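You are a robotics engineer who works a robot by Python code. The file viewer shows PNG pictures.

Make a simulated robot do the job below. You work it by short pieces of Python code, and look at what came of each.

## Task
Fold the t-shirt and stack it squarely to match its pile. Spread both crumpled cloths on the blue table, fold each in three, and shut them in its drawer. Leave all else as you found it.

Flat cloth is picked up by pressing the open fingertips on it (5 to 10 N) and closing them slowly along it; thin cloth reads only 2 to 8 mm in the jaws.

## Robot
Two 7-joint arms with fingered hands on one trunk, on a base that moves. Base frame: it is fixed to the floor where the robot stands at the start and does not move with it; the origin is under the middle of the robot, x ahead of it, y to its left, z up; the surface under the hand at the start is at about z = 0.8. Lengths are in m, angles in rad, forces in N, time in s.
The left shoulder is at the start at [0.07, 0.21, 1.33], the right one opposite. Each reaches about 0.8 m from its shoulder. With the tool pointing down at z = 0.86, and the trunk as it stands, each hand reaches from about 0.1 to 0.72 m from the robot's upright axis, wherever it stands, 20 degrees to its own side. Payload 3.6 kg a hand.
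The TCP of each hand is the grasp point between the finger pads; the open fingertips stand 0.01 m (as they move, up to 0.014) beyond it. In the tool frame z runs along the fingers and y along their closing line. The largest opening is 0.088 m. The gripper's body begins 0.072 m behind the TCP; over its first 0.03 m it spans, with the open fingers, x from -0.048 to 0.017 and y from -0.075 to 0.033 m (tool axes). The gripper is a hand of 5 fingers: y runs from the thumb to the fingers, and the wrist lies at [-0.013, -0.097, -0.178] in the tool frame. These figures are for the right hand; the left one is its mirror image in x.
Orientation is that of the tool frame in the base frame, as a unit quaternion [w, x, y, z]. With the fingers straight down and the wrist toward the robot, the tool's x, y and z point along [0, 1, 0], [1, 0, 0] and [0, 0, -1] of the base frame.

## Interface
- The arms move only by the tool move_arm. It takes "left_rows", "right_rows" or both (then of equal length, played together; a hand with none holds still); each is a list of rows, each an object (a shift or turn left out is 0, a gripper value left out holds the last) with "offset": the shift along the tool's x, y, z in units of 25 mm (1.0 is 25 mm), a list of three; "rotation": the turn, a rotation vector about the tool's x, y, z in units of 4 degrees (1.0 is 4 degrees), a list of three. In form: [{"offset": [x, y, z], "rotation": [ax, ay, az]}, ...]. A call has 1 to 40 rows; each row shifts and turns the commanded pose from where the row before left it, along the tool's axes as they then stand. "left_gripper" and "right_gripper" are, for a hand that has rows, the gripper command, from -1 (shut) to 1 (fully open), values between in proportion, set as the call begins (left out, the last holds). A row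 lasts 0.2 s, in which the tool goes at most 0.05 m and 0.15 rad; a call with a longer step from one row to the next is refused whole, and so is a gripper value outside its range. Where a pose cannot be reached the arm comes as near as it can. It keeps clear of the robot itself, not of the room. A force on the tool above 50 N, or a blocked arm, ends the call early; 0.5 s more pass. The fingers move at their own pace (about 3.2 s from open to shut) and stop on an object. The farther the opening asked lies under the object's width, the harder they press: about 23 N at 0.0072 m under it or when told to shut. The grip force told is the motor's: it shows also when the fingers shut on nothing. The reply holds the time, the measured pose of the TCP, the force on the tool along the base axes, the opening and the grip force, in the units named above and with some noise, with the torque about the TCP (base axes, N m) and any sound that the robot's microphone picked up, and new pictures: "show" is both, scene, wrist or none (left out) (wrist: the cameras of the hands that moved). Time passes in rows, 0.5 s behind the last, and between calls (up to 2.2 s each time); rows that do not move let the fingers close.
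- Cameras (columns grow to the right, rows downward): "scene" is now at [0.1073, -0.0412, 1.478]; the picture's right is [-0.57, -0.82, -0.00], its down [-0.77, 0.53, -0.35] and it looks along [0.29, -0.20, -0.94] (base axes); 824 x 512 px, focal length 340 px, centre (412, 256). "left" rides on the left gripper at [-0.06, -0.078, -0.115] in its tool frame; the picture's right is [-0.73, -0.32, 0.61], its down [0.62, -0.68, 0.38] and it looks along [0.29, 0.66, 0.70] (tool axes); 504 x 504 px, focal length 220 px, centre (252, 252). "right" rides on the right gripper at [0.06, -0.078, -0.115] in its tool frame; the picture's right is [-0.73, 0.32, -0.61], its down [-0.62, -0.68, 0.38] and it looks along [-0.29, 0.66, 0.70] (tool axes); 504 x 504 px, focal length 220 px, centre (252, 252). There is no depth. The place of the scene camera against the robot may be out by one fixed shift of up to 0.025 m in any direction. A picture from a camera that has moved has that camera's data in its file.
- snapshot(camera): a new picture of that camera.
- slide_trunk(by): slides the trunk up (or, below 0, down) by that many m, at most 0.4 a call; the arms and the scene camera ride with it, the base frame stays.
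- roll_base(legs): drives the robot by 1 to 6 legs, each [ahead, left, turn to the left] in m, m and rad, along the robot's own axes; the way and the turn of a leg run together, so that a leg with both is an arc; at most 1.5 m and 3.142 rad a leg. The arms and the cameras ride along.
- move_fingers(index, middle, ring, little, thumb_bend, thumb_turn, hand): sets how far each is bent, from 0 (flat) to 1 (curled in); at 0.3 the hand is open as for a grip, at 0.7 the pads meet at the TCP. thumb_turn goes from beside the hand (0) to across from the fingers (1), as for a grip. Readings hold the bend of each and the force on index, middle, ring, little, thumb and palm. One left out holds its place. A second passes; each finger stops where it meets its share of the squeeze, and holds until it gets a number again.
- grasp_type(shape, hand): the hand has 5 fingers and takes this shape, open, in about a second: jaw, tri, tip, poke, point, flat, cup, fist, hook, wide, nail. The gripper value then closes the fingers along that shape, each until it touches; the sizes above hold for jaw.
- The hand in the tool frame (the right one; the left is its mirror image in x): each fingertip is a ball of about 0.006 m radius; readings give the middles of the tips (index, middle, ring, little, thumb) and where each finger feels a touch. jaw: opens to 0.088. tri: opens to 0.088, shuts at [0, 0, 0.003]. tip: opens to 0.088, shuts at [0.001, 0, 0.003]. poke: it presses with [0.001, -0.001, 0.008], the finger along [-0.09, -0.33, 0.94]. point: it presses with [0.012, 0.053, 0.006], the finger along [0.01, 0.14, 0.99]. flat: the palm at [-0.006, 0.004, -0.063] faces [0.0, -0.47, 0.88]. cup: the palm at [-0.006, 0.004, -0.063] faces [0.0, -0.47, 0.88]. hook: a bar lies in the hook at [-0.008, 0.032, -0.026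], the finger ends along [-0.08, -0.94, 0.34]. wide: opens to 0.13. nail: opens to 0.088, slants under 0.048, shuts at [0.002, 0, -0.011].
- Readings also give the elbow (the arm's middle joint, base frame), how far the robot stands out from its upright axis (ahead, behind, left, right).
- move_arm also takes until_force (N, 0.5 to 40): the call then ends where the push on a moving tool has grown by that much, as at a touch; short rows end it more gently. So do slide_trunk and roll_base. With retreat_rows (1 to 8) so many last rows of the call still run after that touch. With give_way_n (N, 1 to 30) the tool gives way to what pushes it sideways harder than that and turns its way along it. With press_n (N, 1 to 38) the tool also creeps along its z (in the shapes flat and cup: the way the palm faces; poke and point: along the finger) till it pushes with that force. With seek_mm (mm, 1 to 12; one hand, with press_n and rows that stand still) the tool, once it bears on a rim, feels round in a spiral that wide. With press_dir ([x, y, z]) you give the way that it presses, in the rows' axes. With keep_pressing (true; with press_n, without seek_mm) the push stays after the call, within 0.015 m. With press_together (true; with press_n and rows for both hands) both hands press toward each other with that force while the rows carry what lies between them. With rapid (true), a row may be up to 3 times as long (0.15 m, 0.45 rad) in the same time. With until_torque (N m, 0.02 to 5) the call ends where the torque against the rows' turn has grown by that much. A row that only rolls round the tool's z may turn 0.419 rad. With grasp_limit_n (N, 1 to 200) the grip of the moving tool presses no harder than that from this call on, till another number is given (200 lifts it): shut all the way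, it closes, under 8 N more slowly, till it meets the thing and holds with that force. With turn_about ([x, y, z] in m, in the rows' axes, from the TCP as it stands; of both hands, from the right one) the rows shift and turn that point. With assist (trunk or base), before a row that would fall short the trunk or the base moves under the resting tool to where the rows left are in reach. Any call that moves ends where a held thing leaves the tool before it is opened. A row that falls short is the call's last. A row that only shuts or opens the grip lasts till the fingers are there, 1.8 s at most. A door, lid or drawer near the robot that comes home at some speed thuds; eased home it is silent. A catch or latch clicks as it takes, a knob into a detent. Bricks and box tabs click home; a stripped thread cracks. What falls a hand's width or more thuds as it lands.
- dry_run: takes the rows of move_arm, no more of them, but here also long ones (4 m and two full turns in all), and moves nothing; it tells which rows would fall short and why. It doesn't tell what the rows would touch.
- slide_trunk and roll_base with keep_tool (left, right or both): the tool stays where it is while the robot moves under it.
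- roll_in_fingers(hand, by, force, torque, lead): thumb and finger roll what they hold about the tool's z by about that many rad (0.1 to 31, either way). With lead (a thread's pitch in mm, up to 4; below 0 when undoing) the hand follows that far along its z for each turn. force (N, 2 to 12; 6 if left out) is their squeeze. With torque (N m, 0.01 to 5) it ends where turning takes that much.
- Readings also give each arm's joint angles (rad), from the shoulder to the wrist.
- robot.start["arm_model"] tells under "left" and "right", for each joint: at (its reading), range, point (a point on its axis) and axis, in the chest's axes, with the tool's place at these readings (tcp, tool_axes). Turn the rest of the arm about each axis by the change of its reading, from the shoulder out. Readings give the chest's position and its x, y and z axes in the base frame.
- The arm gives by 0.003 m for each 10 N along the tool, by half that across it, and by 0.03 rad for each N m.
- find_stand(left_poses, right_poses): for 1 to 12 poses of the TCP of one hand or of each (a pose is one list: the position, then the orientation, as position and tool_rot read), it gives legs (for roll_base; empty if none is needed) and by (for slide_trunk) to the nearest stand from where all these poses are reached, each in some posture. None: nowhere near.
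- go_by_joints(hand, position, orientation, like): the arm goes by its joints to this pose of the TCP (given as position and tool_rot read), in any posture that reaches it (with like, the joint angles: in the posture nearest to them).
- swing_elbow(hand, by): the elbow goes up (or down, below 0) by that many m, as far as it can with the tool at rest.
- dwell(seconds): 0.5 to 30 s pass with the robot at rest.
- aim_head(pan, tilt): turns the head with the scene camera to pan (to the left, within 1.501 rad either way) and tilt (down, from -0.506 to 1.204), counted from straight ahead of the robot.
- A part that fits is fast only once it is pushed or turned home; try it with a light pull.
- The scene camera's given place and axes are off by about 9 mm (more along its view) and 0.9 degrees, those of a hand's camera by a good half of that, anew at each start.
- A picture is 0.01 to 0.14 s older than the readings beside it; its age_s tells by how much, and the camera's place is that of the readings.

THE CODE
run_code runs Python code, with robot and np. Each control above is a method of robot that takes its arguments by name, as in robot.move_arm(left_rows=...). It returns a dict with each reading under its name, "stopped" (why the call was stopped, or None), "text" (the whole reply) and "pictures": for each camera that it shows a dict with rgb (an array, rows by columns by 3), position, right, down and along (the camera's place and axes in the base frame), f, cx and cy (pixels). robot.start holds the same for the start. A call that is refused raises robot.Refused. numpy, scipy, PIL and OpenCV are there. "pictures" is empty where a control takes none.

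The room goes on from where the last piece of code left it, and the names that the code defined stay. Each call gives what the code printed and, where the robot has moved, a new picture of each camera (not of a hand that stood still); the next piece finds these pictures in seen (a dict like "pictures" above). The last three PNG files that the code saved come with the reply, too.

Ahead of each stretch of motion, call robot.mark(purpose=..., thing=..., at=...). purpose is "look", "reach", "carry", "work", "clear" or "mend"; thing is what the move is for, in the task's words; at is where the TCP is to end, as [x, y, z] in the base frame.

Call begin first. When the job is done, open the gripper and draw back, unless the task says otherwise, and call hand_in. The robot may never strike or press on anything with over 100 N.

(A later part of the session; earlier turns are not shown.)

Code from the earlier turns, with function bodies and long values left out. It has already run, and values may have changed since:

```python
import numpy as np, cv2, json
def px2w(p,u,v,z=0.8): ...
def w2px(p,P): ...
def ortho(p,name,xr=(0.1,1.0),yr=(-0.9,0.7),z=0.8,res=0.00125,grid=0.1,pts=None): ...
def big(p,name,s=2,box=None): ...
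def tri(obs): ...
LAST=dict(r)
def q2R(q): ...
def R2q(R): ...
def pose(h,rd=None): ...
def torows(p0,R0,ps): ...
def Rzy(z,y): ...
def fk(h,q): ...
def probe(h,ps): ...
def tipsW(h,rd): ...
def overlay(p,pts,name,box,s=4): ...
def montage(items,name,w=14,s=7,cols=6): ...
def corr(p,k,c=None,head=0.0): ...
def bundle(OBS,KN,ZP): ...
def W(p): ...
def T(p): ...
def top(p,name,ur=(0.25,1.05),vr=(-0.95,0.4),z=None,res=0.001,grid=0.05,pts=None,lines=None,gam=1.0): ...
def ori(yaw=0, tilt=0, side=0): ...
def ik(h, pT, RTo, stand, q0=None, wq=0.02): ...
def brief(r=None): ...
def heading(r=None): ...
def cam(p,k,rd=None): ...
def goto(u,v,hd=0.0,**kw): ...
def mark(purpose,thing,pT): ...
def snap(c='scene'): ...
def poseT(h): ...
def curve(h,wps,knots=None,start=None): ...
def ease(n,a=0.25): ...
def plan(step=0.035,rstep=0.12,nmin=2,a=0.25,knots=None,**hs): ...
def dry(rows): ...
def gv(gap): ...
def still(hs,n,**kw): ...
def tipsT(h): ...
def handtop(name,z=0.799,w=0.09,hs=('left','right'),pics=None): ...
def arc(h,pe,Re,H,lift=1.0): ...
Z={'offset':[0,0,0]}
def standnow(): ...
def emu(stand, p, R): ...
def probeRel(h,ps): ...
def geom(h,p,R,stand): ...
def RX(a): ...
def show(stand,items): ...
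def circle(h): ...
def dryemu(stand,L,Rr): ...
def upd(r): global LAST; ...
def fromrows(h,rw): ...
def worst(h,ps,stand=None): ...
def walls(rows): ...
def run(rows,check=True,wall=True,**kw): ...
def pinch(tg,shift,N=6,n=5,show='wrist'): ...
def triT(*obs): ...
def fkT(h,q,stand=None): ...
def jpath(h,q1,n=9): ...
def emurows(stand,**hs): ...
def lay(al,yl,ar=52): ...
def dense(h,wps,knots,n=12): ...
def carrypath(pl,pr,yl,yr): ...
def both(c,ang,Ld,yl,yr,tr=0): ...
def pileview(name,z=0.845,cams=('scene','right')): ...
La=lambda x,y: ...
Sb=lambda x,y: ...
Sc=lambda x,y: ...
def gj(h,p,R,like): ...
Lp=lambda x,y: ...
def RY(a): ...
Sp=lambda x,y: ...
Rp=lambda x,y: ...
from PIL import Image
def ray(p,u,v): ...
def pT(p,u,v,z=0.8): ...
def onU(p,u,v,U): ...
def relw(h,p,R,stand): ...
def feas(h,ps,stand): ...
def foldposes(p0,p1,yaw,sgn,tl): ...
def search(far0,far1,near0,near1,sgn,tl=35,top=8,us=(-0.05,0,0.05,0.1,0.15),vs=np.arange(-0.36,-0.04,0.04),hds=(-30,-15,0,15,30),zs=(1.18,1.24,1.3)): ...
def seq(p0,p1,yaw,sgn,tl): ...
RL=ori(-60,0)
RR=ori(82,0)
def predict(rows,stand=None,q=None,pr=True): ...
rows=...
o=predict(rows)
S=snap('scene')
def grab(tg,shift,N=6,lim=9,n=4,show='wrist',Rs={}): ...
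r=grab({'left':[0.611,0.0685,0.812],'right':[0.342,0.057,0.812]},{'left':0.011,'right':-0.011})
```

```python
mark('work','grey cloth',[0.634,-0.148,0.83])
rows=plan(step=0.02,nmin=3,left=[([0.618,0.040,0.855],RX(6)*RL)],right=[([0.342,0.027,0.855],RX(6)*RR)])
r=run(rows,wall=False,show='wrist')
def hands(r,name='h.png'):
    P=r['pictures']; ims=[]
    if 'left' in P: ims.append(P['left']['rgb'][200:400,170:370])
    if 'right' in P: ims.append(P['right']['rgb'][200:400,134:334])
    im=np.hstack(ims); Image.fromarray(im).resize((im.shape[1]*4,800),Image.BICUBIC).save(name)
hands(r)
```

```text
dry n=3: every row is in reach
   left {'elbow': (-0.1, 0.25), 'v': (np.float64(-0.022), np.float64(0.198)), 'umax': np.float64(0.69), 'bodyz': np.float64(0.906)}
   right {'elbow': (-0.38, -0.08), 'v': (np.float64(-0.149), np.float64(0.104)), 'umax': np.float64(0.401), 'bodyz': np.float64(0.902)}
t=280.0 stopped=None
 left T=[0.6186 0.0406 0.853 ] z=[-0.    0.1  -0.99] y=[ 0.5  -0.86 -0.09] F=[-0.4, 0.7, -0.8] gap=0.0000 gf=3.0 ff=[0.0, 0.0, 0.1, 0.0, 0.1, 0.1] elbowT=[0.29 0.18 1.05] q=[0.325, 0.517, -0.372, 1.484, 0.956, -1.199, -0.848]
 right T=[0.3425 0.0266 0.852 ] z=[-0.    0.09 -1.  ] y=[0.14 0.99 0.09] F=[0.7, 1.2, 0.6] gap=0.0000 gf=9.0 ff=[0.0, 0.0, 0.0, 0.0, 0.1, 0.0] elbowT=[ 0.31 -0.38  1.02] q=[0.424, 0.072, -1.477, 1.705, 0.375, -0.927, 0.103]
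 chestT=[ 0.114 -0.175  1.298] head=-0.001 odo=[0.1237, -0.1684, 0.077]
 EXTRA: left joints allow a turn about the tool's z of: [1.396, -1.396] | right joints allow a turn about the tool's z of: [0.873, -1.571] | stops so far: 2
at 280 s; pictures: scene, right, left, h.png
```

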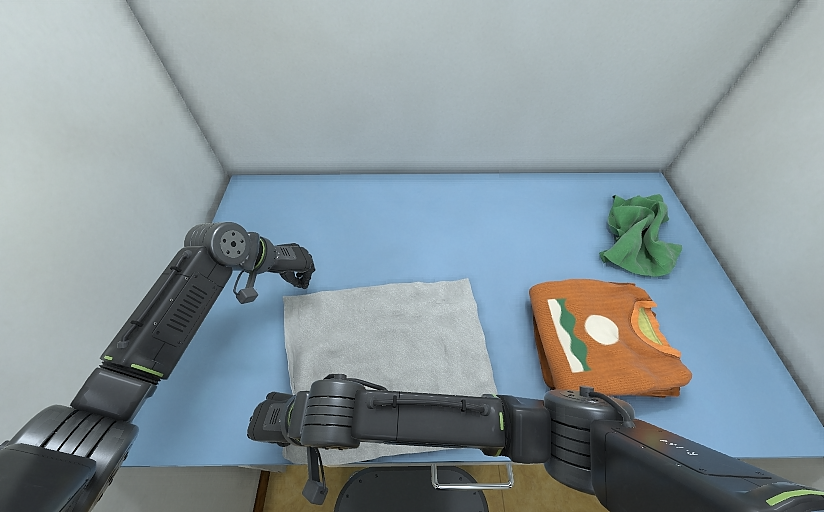

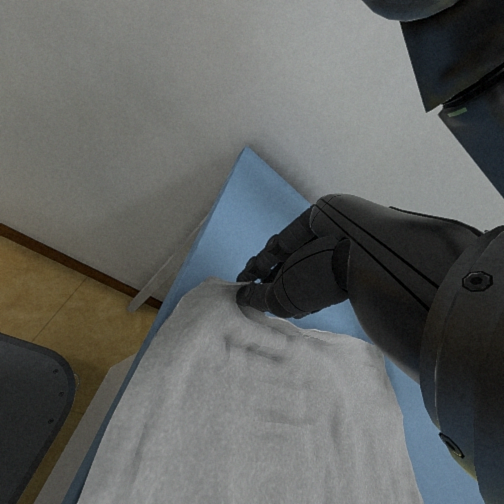

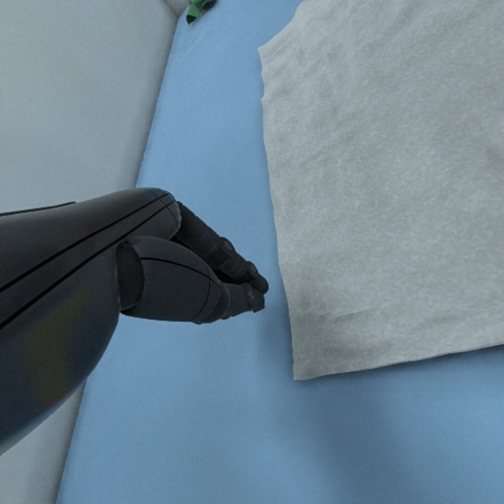

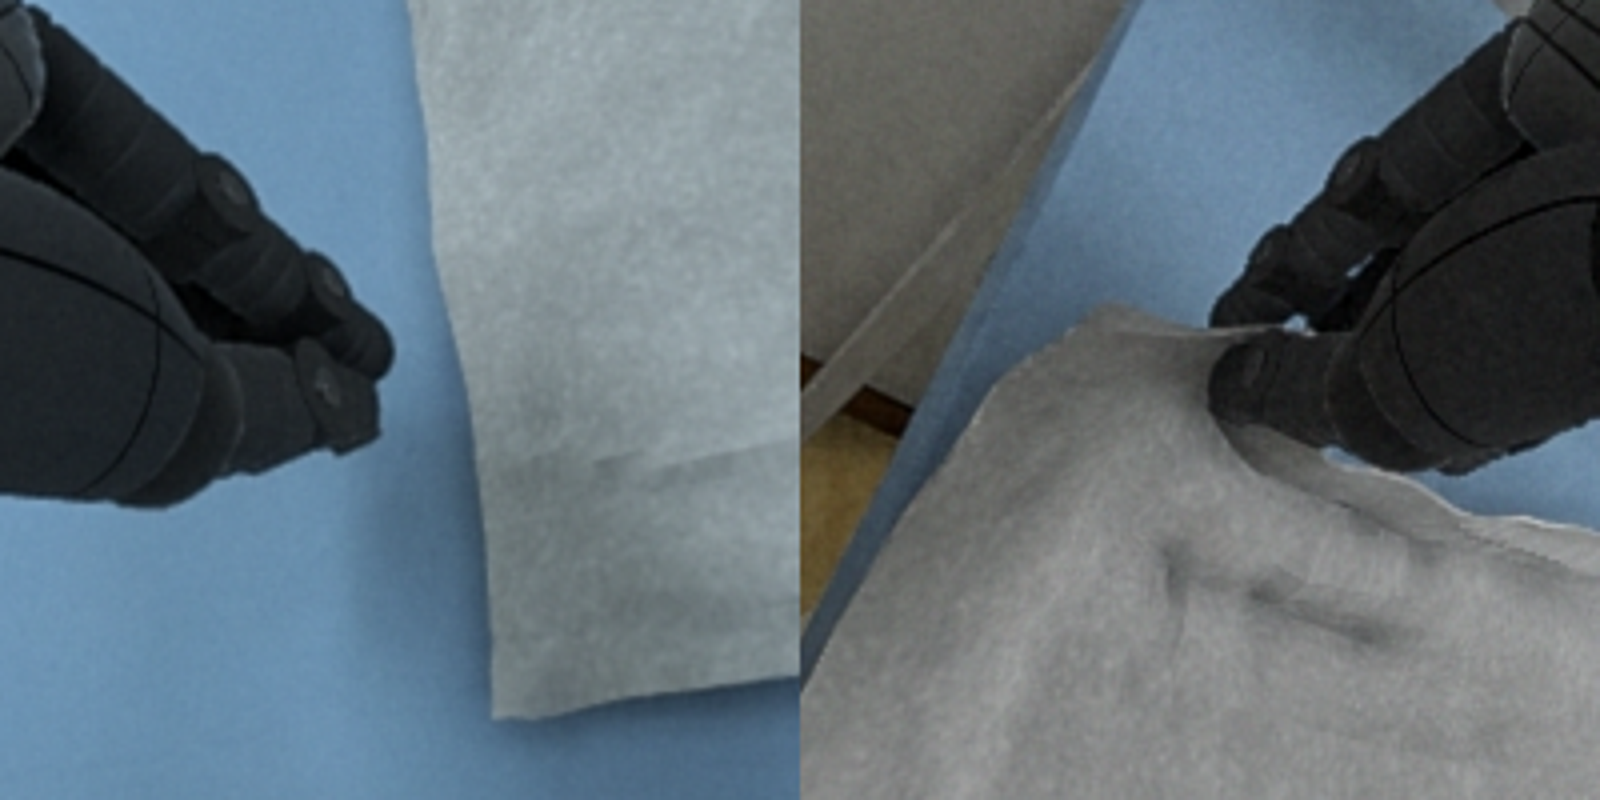

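```python
top(cam(r['pictures']['left'],'L'),'t.png',ur=(0.55,0.70),vr=(-0.02,0.13),z=0.802,res=0.00025,grid=0.02)
c=pT(cam(r['pictures']['left'],'L'),293,379.5,0.802); print(c)
mark('mend','grey cloth',[0.605,0.065,0.812])
RL=ori(-66,0)
rows=plan(step=0.02,nmin=4,left=[([0.602,0.066,0.832],RL)])
r=run(rows,wall=False,show='wrist',left_gripper=gv(0.027))
print(tipsT('left')-poseT('left')[0])
handtop('h.png',z=0.802,w=0.07,pics=r['pictures'],hs=('left',))
```

```text
[0.62105634 0.09012891 0.802     ]
dry n=4: every row is in reach
   left {'elbow': (-0.09, 0.26), 'v': (np.float64(-0.017), np.float64(0.22)), 'umax': np.float64(0.687), 'bodyz': np.float64(0.912)}
t=282.3 stopped=None
 left T=[0.6019 0.0661 0.8322] z=[ 0.  0. -1.] y=[ 0.41 -0.91  0.  ] F=[-0.8, -0.1, -0.9] gap=0.0270 gf=0.2 ff=[0.0, 0.0, 0.0, 0.0, 0.0, 0.0] elbowT=[0.28 0.19 1.05] q=[0.286, 0.553, -0.316, 1.367, 1.176, -1.189, -1.127]
 right T=[0.3423 0.0262 0.8523] z=[-0.    0.09 -1.  ] y=[0.14 0.99 0.09] F=[0.8, 1.2, 0.6] gap=0.0000 gf=9.3 ff=[0.1, 0.1, 0.0, 0.0, 0.0, 0.0] elbowT=[ 0.31 -0.38  1.02] q=[0.424, 0.072, -1.477, 1.707, 0.377, -0.927, 0.103]
 chestT=[ 0.114 -0.175  1.298] head=-0.001 odo=[0.1237, -0.1684, 0.077]
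 EXTRA: left joints allow a turn about the tool's z of: [1.396, -1.571] | stops so far: 2
[[ 0.00366837 -0.02026217 -0.00299957]
 [ 0.01648626 -0.01291018 -0.00317184]
 [ 0.03019412 -0.00855372 -0.00024335]
 [ 0.04194081 -0.00572417  0.00928077]
 [-0.00817595  0.01836115 -0.00160996]]
at 282 s; pictures: scene, left, t.png, h.png
```

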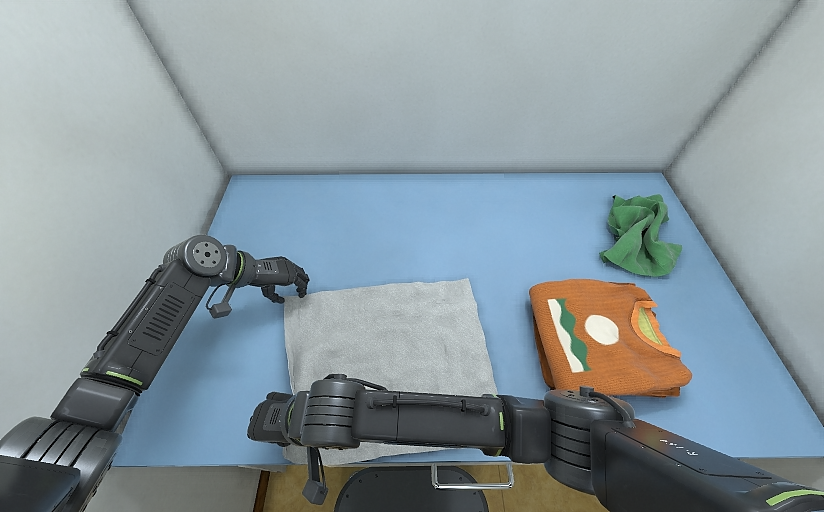

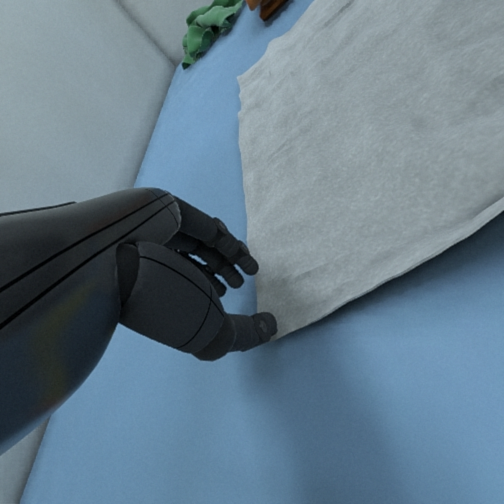

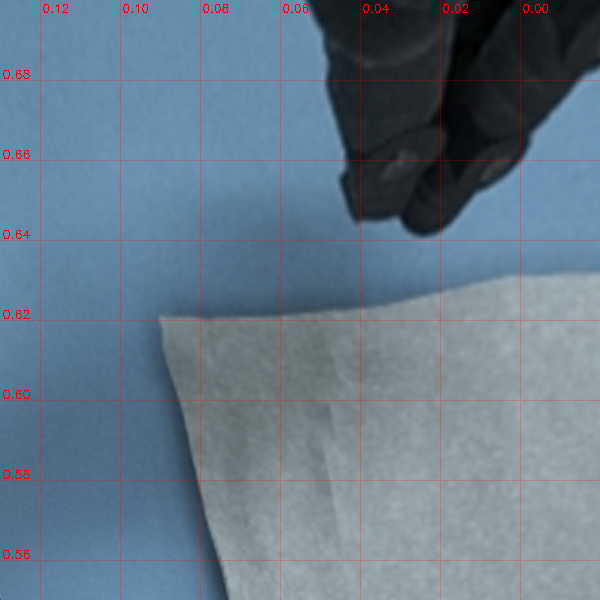

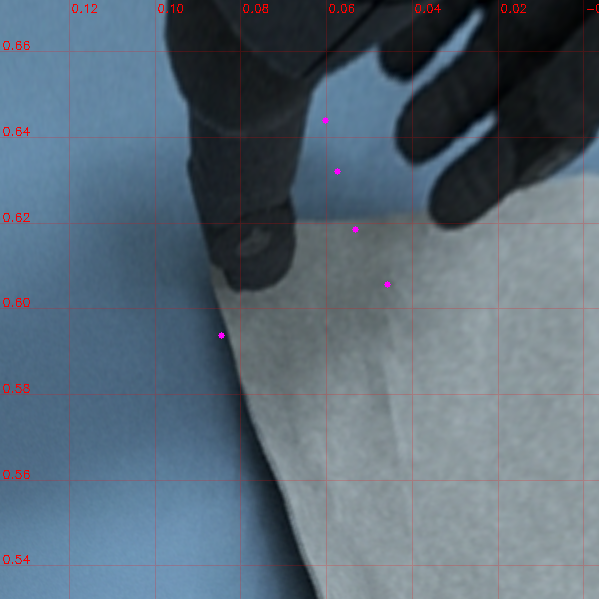

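```python
RL2=ori(-66,-3)
rows=plan(step=0.012,nmin=3,left=[([0.595,0.063,0.812],RL2)])
run(rows,wall=False)
r=run({'left_rows':[Z]*3},check=False,wall=False,press_n=8,show='wrist')
print(tipsT('left')); print([l for l in r['text'].split('\n') if 'touch' in l]); hands(r)
```

```text
dry n=3: every row is in reach
   left {'elbow': (-0.06, 0.26), 'v': (np.float64(0.0), np.float64(0.217)), 'umax': np.float64(0.668), 'bodyz': np.float64(0.896)}
t=283.4 stopped=None
 left T=[0.5951 0.0633 0.8123] z=[-0.03  0.05 -1.  ] y=[ 0.4  -0.91 -0.06] F=[-0.6, 0.2, -0.8] gap=0.0270 gf=0.1 ff=[0.0, 0.0, 0.0, 0.0, 0.1, 0.0] elbowT=[0.28 0.18 1.05] q=[0.286, 0.536, -0.354, 1.34, 1.119, -1.171, -1.108]
 right T=[0.3424 0.0262 0.8522] z=[-0.    0.09 -1.  ] y=[0.14 0.99 0.09] F=[0.8, 1.0, 0.7] gap=0.0000 gf=8.5 ff=[0.0, 0.0, 0.0, 0.0, 0.0, 0.0] elbowT=[ 0.31 -0.38  1.02] q=[0.424, 0.072, -1.477, 1.707, 0.377, -0.927, 0.103]
 chestT=[ 0.114 -0.175  1.298] head=-0.001 odo=[0.1237, -0.1684, 0.077]
 EXTRA: left joints allow a turn about the tool's z of: [1.222, -1.396] | stops so far: 2
   left {'elbow': (-0.06, 0.25), 'v': (np.float64(0.0), np.float64(0.208)), 'umax': np.float64(0.663), 'bodyz': np.float64(0.896)}
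t=284.7 stopped=None
 left T=[0.5955 0.0623 0.811 ] z=[-0.02  0.04 -1.  ] y=[ 0.41 -0.91 -0.05] F=[0.3, 0.2, 9.1] gap=0.0279 gf=0.1 ff=[0.2, 0.0, 0.0, 0.0, 0.0, 0.1] elbowT=[0.28 0.18 1.05] q=[0.288, 0.531, -0.351, 1.328, 1.126, -1.164, -1.122]
 right T=[0.3421 0.026  0.8522] z=[-0.    0.09 -1.  ] y=[0.14 0.99 0.09] F=[0.9, 1.3, 0.6] gap=0.0000 gf=8.9 ff=[0.0, 0.0, 0.1, 0.1, 0.0, 0.1] elbowT=[ 0.31 -0.38  1.02] q=[0.426, 0.072, -1.477, 1.703, 0.379, -0.927, 0.101]
 chestT=[ 0.112 -0.176  1.298] head=-0.001 odo=[0.1237, -0.1684, 0.077]
 EXTRA: left joints allow a turn about the tool's z of: [1.047, -1.396] | stops so far: 2
[[0.5978914  0.04342919 0.80683254]
 [0.61159838 0.04829647 0.80744768]
 [0.62568461 0.0537954  0.80968367]
 [0.63765289 0.05622279 0.81904146]
 [0.58730528 0.08072309 0.81036657]]
[]
at 285 s; pictures: scene, left, h.png
```

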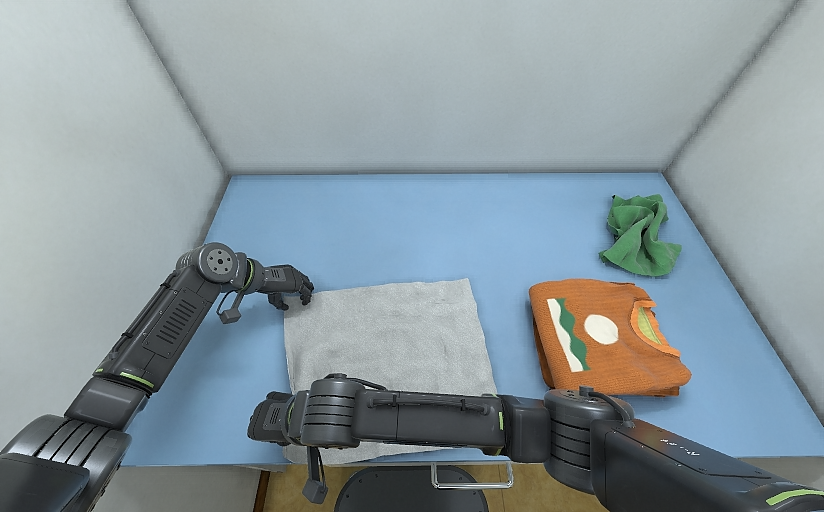

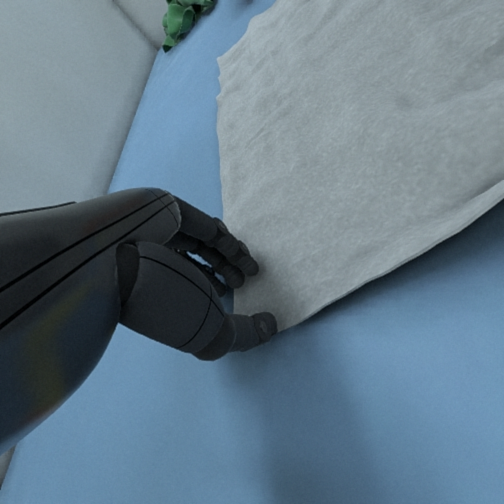

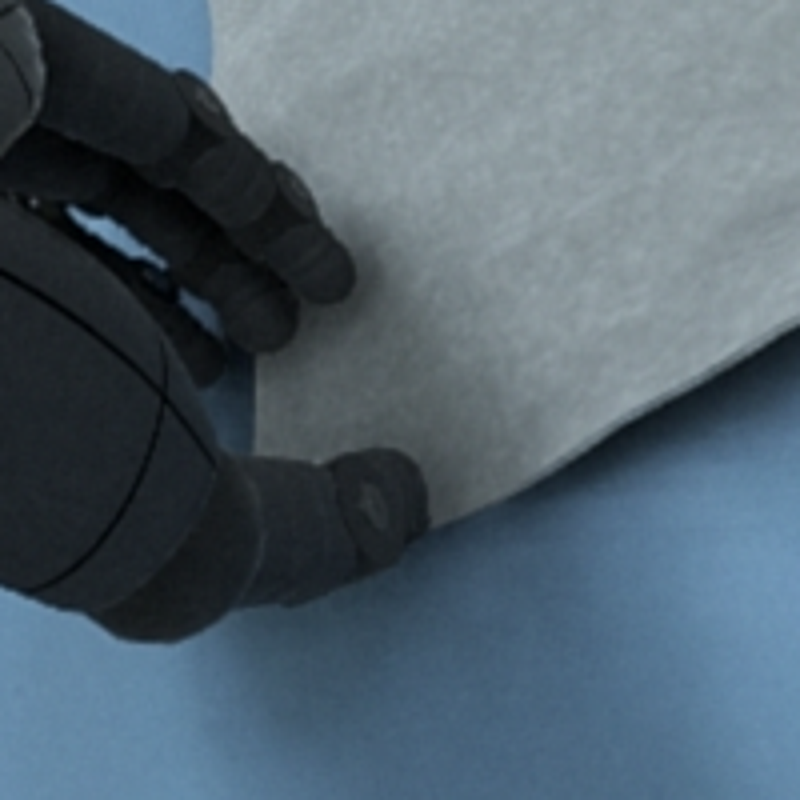

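```python
n=4
rw=[{'offset':[0,0.010/n/0.025,0],'rotation':[-0.45 if i==0 else 0,0,0]} for i in range(n)]+[Z]*3
r=run({'left_rows':rw},check=False,wall=False,press_n=8,grasp_limit_n=9,left_gripper=-1,show='wrist')
print(tipsT('left')); hands(r)
```

```text
left {'elbow': (-0.06, 0.25), 'v': (np.float64(-0.01), np.float64(0.211)), 'umax': np.float64(0.668), 'bodyz': np.float64(0.892)}
t=286.7 stopped=None
 left T=[0.5989 0.0536 0.8113] z=[-0.01  0.02 -1.  ] y=[ 0.41 -0.91 -0.02] F=[-2.5, 1.0, 9.3] gap=0.0000 gf=9.3 ff=[0.1, 0.1, 0.0, 0.0, 0.1, 0.0] elbowT=[0.29 0.18 1.05] q=[0.293, 0.515, -0.351, 1.318, 1.133, -1.154, -1.129]
 right T=[0.3417 0.0262 0.8524] z=[-0.    0.09 -1.  ] y=[0.14 0.99 0.09] F=[0.7, 1.1, 0.9] gap=0.0000 gf=9.1 ff=[0.0, 0.0, 0.1, 0.0, 0.0, 0.1] elbowT=[ 0.31 -0.38  1.02] q=[0.426, 0.072, -1.477, 1.703, 0.379, -0.927, 0.101]
 chestT=[ 0.112 -0.176  1.298] head=-0.001 odo=[0.1237, -0.1684, 0.077]
 EXTRA: left joints allow a turn about the tool's z of: [1.047, -1.396] | stops so far: 2
[[0.59656708 0.04904485 0.8075189 ]
 [0.60966615 0.054782   0.80821853]
 [0.61922763 0.0642589  0.81063853]
 [0.6309627  0.06692099 0.82138522]
 [0.59539247 0.06218902 0.80862838]]
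at 287 s; pictures: scene, left, h.png
```

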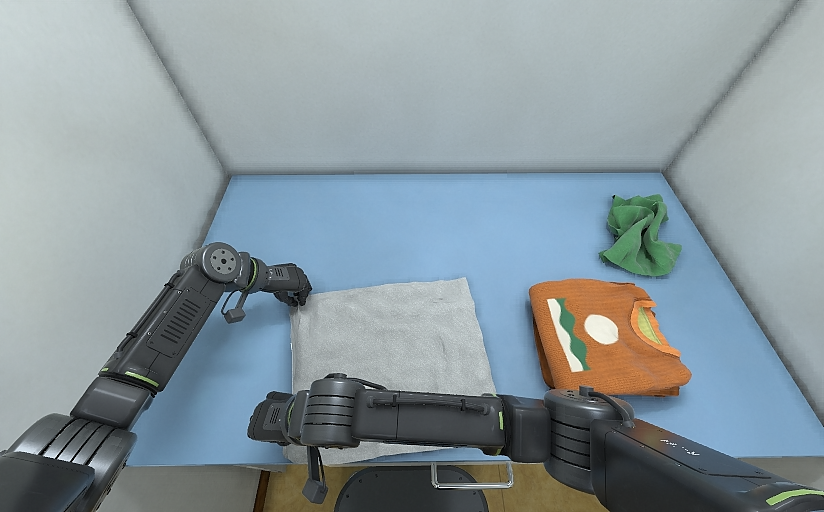

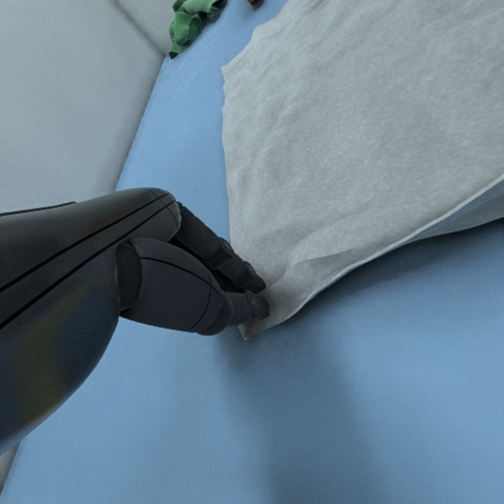

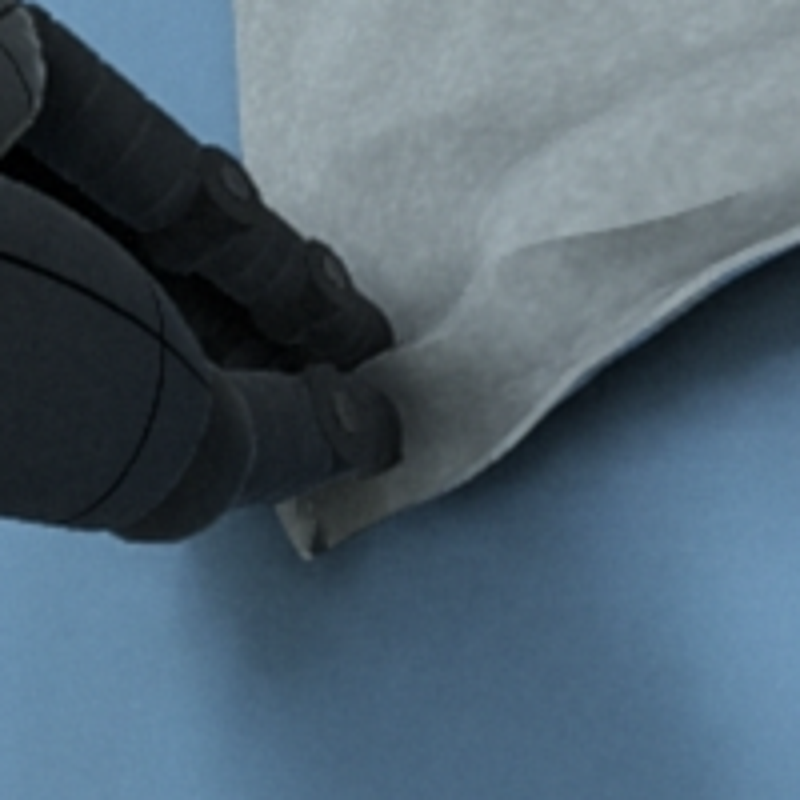

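```python
mark('work','grey cloth',[0.630,-0.140,0.83])
rows=plan(step=0.018,nmin=3,left=[([0.612,0.036,0.855],RX(6)*RL)])
r=run(rows,wall=False,show='both'); hands(r)
```

```text
dry n=4: every row is in reach
   left {'elbow': (-0.1, 0.25), 'v': (np.float64(-0.027), np.float64(0.197)), 'umax': np.float64(0.68), 'bodyz': np.float64(0.902)}
t=288.5 stopped=None
 left T=[0.6117 0.0363 0.8517] z=[-0.    0.1  -0.99] y=[ 0.41 -0.91 -0.09] F=[-1.2, 0.0, -1.2] gap=0.0000 gf=8.4 ff=[0.0, 0.0, 0.1, 0.1, 0.0, 0.0] elbowT=[0.3  0.18 1.06] q=[0.351, 0.545, -0.428, 1.468, 1.031, -1.215, -0.925]
 right T=[0.3425 0.0263 0.8524] z=[-0.    0.09 -1.  ] y=[0.14 0.99 0.09] F=[1.4, 0.9, 0.9] gap=0.0000 gf=8.4 ff=[0.1, 0.0, 0.0, 0.0, 0.1, 0.0] elbowT=[ 0.31 -0.38  1.02] q=[0.424, 0.072, -1.477, 1.707, 0.377, -0.929, 0.103]
 chestT=[ 0.114 -0.175  1.298] head=-0.001 odo=[0.1237, -0.1684, 0.077]
 EXTRA: left joints allow a turn about the tool's z of: [1.396, -1.396] | stops so far: 2
at 289 s; pictures: scene, left, h.png
```

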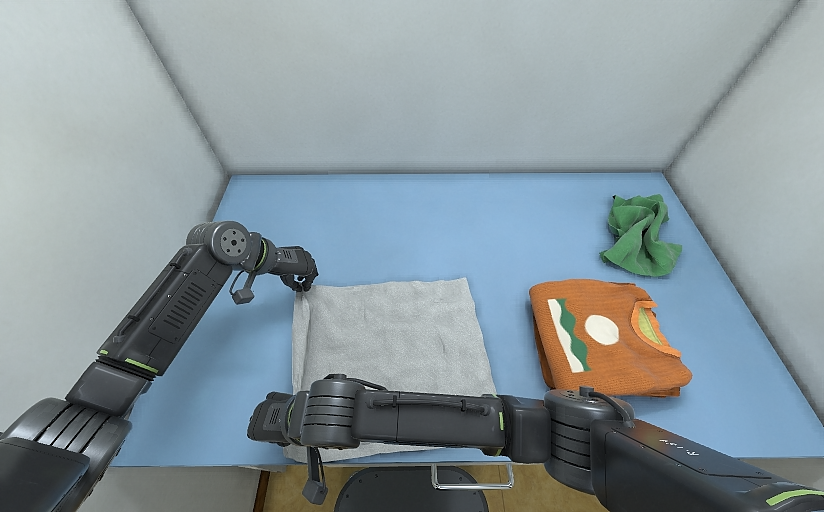

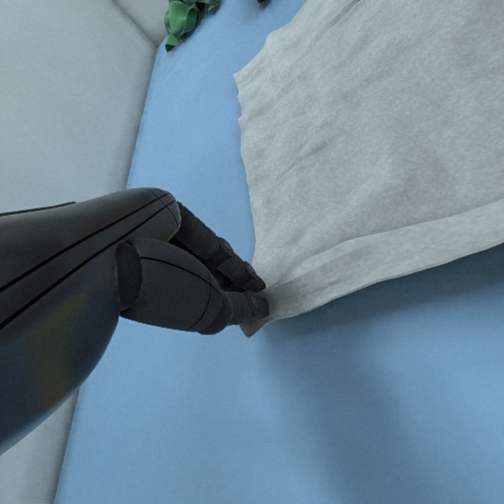

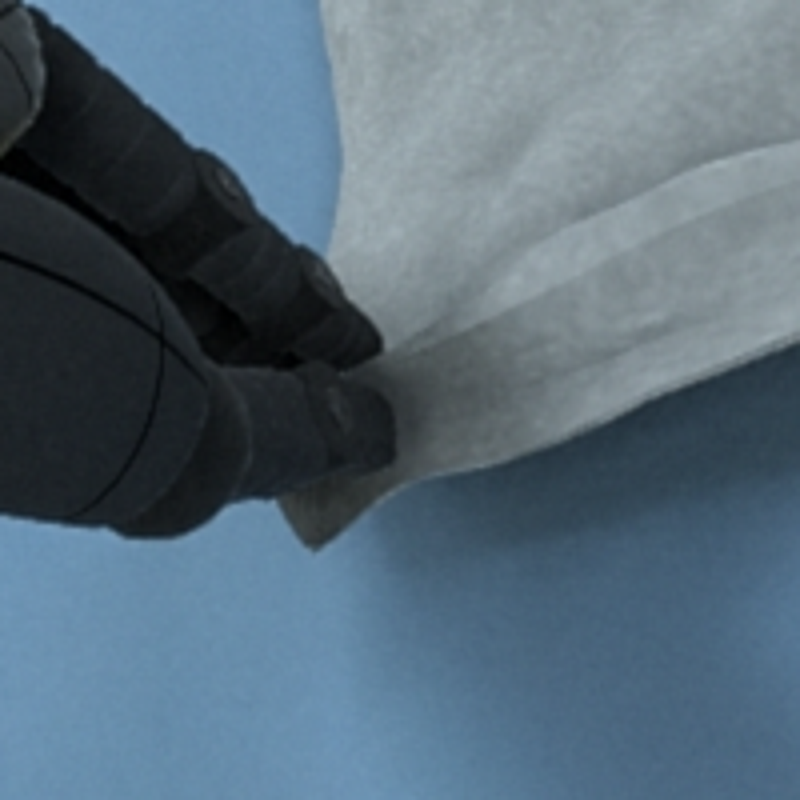

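```python
rows=plan(step=0.025,rstep=0.1,knots=[0.42,0.78,1.0],
  left=[([0.620,-0.035,0.888],RX(20)*RL),([0.627,-0.110,0.862],RX(33)*RL),([0.630,-0.142,0.830],RX(40)*RL)],
  right=[([0.349,-0.052,0.888],RX(20)*RR),([0.355,-0.135,0.862],RX(33)*RR),([0.358,-0.170,0.830],RX(40)*RR)])
predict(rows)
r=run(rows,wall=False,show='both'); hands(r)
S=cam(r['pictures']['scene'],'S'); top(S,'t.png',ur=(0.25,0.75),vr=(-0.47,0.2),res=0.0005,z=0.803)
```

```text
left elbow v 0.03 0.18 z 1.05 1.09 end [0.41 0.03 1.09] [ 0.8   0.06 -1.21  1.05  0.51 -1.34 -0.28]
right elbow v -0.57 -0.39 z 1.02 1.1 end [ 0.33 -0.57  1.1 ] [ 0.67  0.75 -1.92  1.73  0.57  0.43  0.07]
dry n=14: every row is in reach
   left {'elbow': (-0.2, 0.25), 'v': (np.float64(-0.244), np.float64(0.165)), 'umax': np.float64(0.698), 'bodyz': np.float64(0.892)}
   right {'elbow': (-0.58, -0.08), 'v': (np.float64(-0.419), np.float64(0.084)), 'umax': np.float64(0.417), 'bodyz': np.float64(0.843)}
t=292.8 stopped=None
 left T=[ 0.63   -0.1425  0.8294] z=[ 0.    0.64 -0.77] y=[ 0.4  -0.7  -0.59] F=[-1.6, 1.3, -2.4] gap=0.0000 gf=9.0 ff=[0.0, 0.1, 0.0, 0.0, 0.0, 0.0] elbowT=[0.43 0.04 1.12] q=[0.953, 0.108, -1.491, 1.068, 0.742, -1.25, -0.145]
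 right T=[ 0.359  -0.17    0.8283] z=[-0.    0.65 -0.76] y=[0.14 0.75 0.64] F=[2.3, 0.9, 1.5] gap=0.0000 gf=8.8 ff=[0.2, 0.0, 0.1, 0.1, 0.1, 0.0] elbowT=[ 0.34 -0.57  1.1 ] q=[0.719, 0.717, -1.986, 1.714, 0.668, 0.461, -0.007]
 chestT=[ 0.114 -0.178  1.299] head=-0.001 odo=[0.1237, -0.1684, 0.077]
 EXTRA: left joints allow a turn about the tool's z of: [0.698, -1.222] | right joints allow a turn about the tool's z of: [0.698, -3.84] | stops so far: 2
at 293 s; pictures: scene, right, left, h.png, t.png
```

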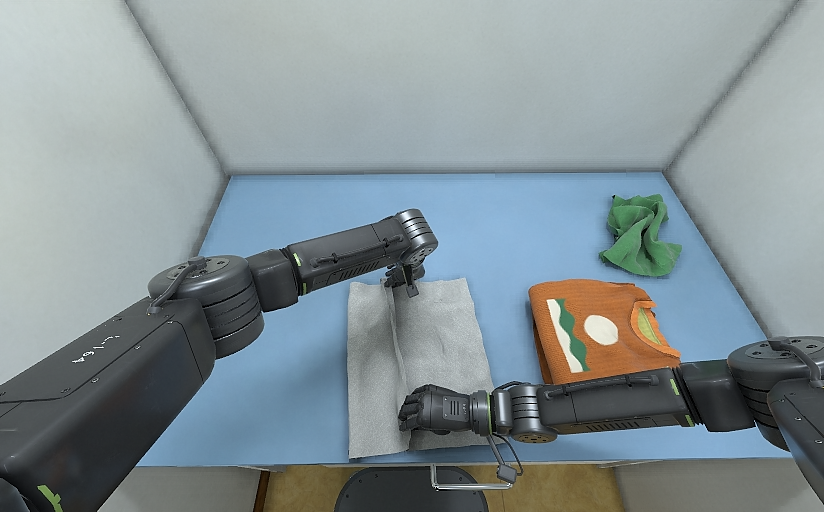

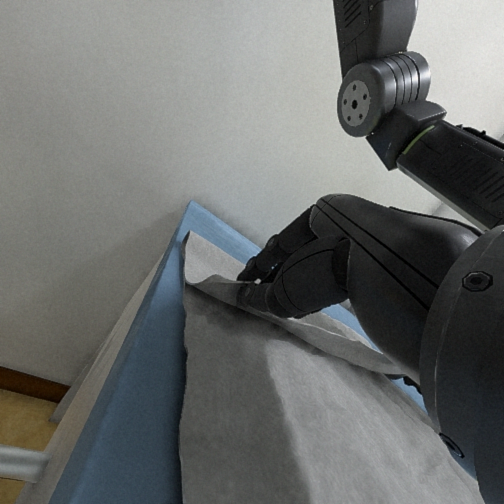

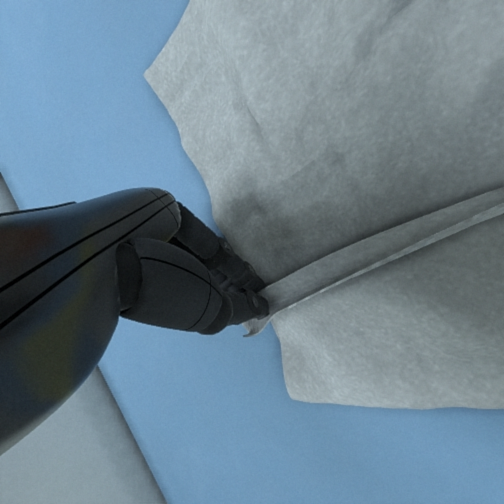

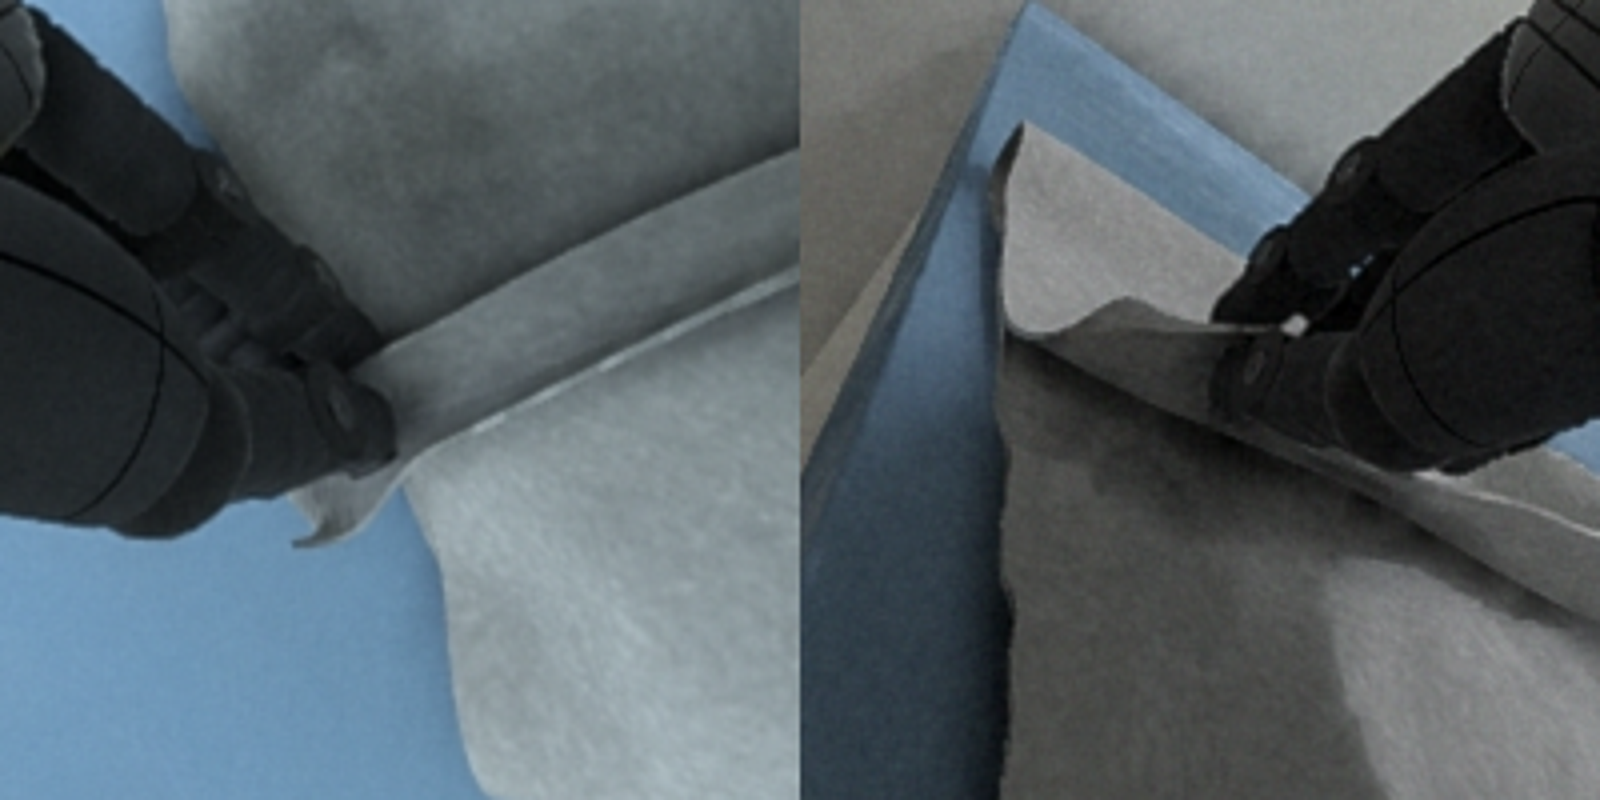

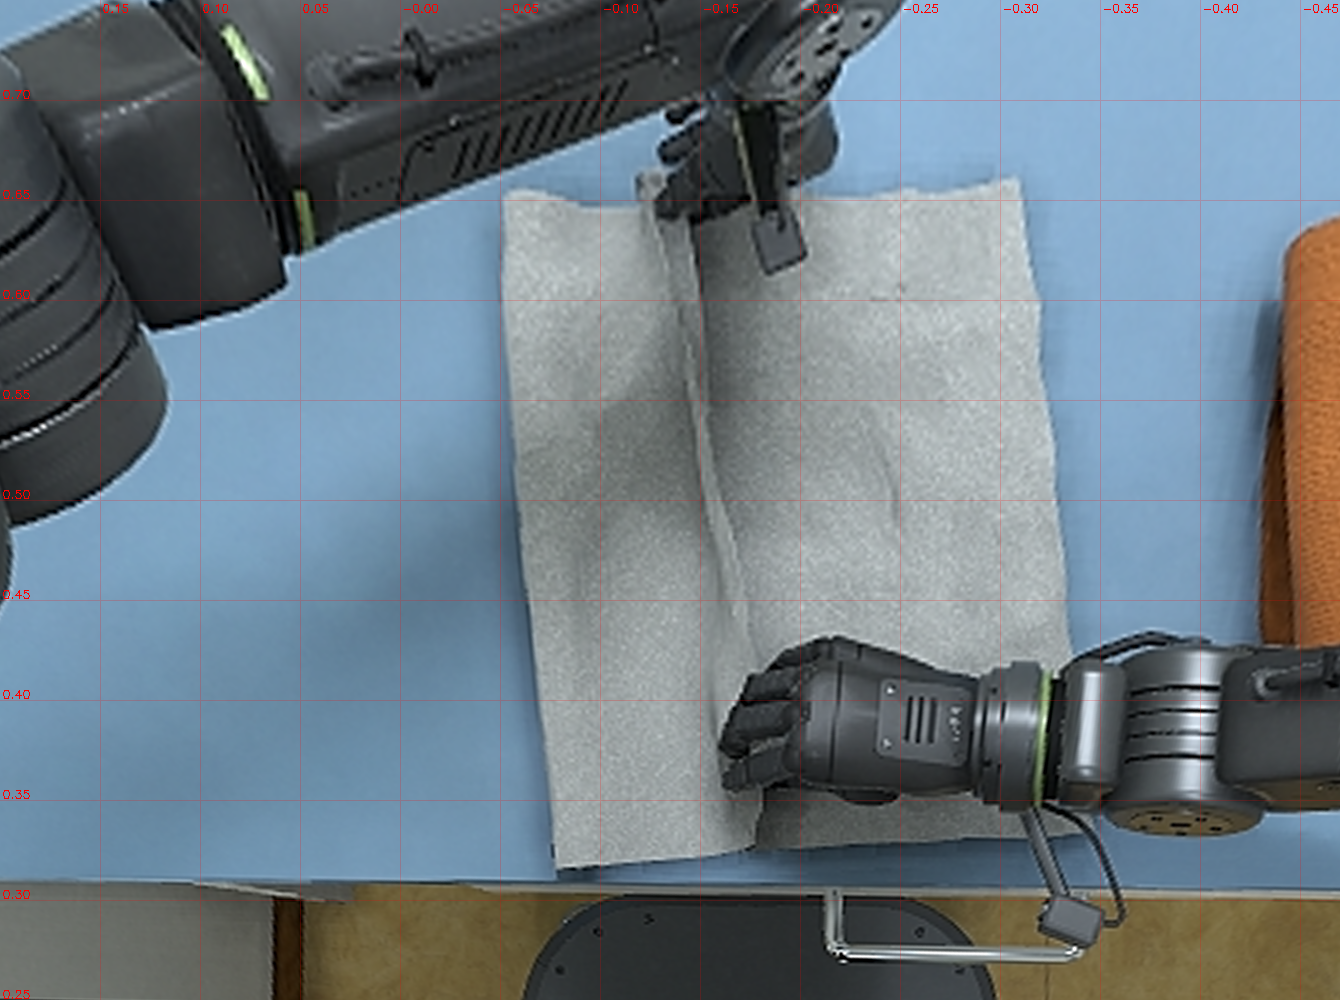

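```python
mark('clear','grey cloth',[0.64,-0.235,0.875])
still(['left','right'],3,left_gripper=gv(0.022),right_gripper=gv(0.024))
rows=plan(step=0.022,rstep=0.11,knots=[0.42,1.0],
  left=[([0.633,-0.190,0.825],RX(36)*RL),([0.640,-0.245,0.880],RX(12)*RL)],
  right=[([0.361,-0.222,0.826],RX(36)*RR),([0.360,-0.285,0.880],RX(12)*RR)])
predict(rows)
r=run(rows,wall=False,show='both'); hands(r)
S=cam(r['pictures']['scene'],'S'); top(S,'t.png',ur=(0.25,0.75),vr=(-0.47,0.2),res=0.0005,z=0.803)
```

```text
t=294.1 stopped=None
 left T=[ 0.6302 -0.142   0.8289] z=[ 0.    0.64 -0.77] y=[ 0.4  -0.7  -0.59] F=[-0.3, 1.8, -2.4] gap=0.0223 gf=0.0 ff=[0.1, 0.0, 0.0, 0.1, 0.0, 0.1] elbowT=[0.43 0.04 1.12] q=[0.951, 0.108, -1.491, 1.068, 0.74, -1.25, -0.145]
 right T=[ 0.3588 -0.1701  0.8282] z=[-0.    0.65 -0.76] y=[0.14 0.75 0.64] F=[1.0, 0.8, 1.4] gap=0.0248 gf=0.1 ff=[0.0, 0.1, 0.1, 0.0, 0.0, 0.1] elbowT=[ 0.34 -0.57  1.1 ] q=[0.719, 0.717, -1.986, 1.714, 0.668, 0.461, -0.007]
 chestT=[ 0.114 -0.178  1.299] head=-0.001 odo=[0.1237, -0.1684, 0.077]
 EXTRA: left joints allow a turn about the tool's z of: [0.698, -1.222] | right joints allow a turn about the tool's z of: [0.698, -3.84] | stops so far: 2
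left elbow v 0.0 0.04 z 1.12 1.12 end [0.43 0.04 1.12] [ 0.92  0.1  -1.29  1.15  0.9  -1.01 -0.19]
right elbow v -0.65 -0.57 z 1.11 1.21 end [ 0.31 -0.65  1.21] [ 1.06  1.1  -2.11  2.21  0.66 -0.16  0.03]
dry n=10: every row is in reach
   left {'elbow': (-0.21, 0.04), 'v': (np.float64(-0.307), np.float64(-0.107)), 'umax': np.float64(0.708), 'bodyz': np.float64(0.89)}
   right {'elbow': (-0.66, -0.15), 'v': (np.float64(-0.478), np.float64(-0.128)), 'umax': np.float64(0.42), 'bodyz': np.float64(0.841)}
t=296.7 stopped=None
 left T=[ 0.6395 -0.2452  0.8795] z=[-0.    0.21 -0.98] y=[ 0.41 -0.89 -0.19] F=[-0.3, 0.4, -2.0] gap=0.0223 gf=0.0 ff=[0.0, 0.0, 0.0, 0.0, 0.0, 0.0] elbowT=[0.43 0.04 1.12] q=[0.93, 0.11, -1.299, 1.161, 0.913, -1.012, -0.187]
 right T=[ 0.3598 -0.285   0.88  ] z=[-0.    0.21 -0.98] y=[0.14 0.97 0.21] F=[0.8, 1.2, 0.8] gap=0.0248 gf=0.0 ff=[0.0, 0.1, 0.0, 0.0, 0.1, 0.0] elbowT=[ 0.31 -0.65  1.21] q=[1.054, 1.101, -2.11, 2.218, 0.634, -0.164, 0.066]
 chestT=[ 0.114 -0.178  1.299] head=-0.001 odo=[0.1237, -0.1684, 0.077]
 EXTRA: left joints allow a turn about the tool's z of: [0.698, -1.047] | right joints allow a turn about the tool's z of: [2.269, -0.175] | stops so far: 2
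at 297 s; pictures: scene, right, left, h.png, t.png
```

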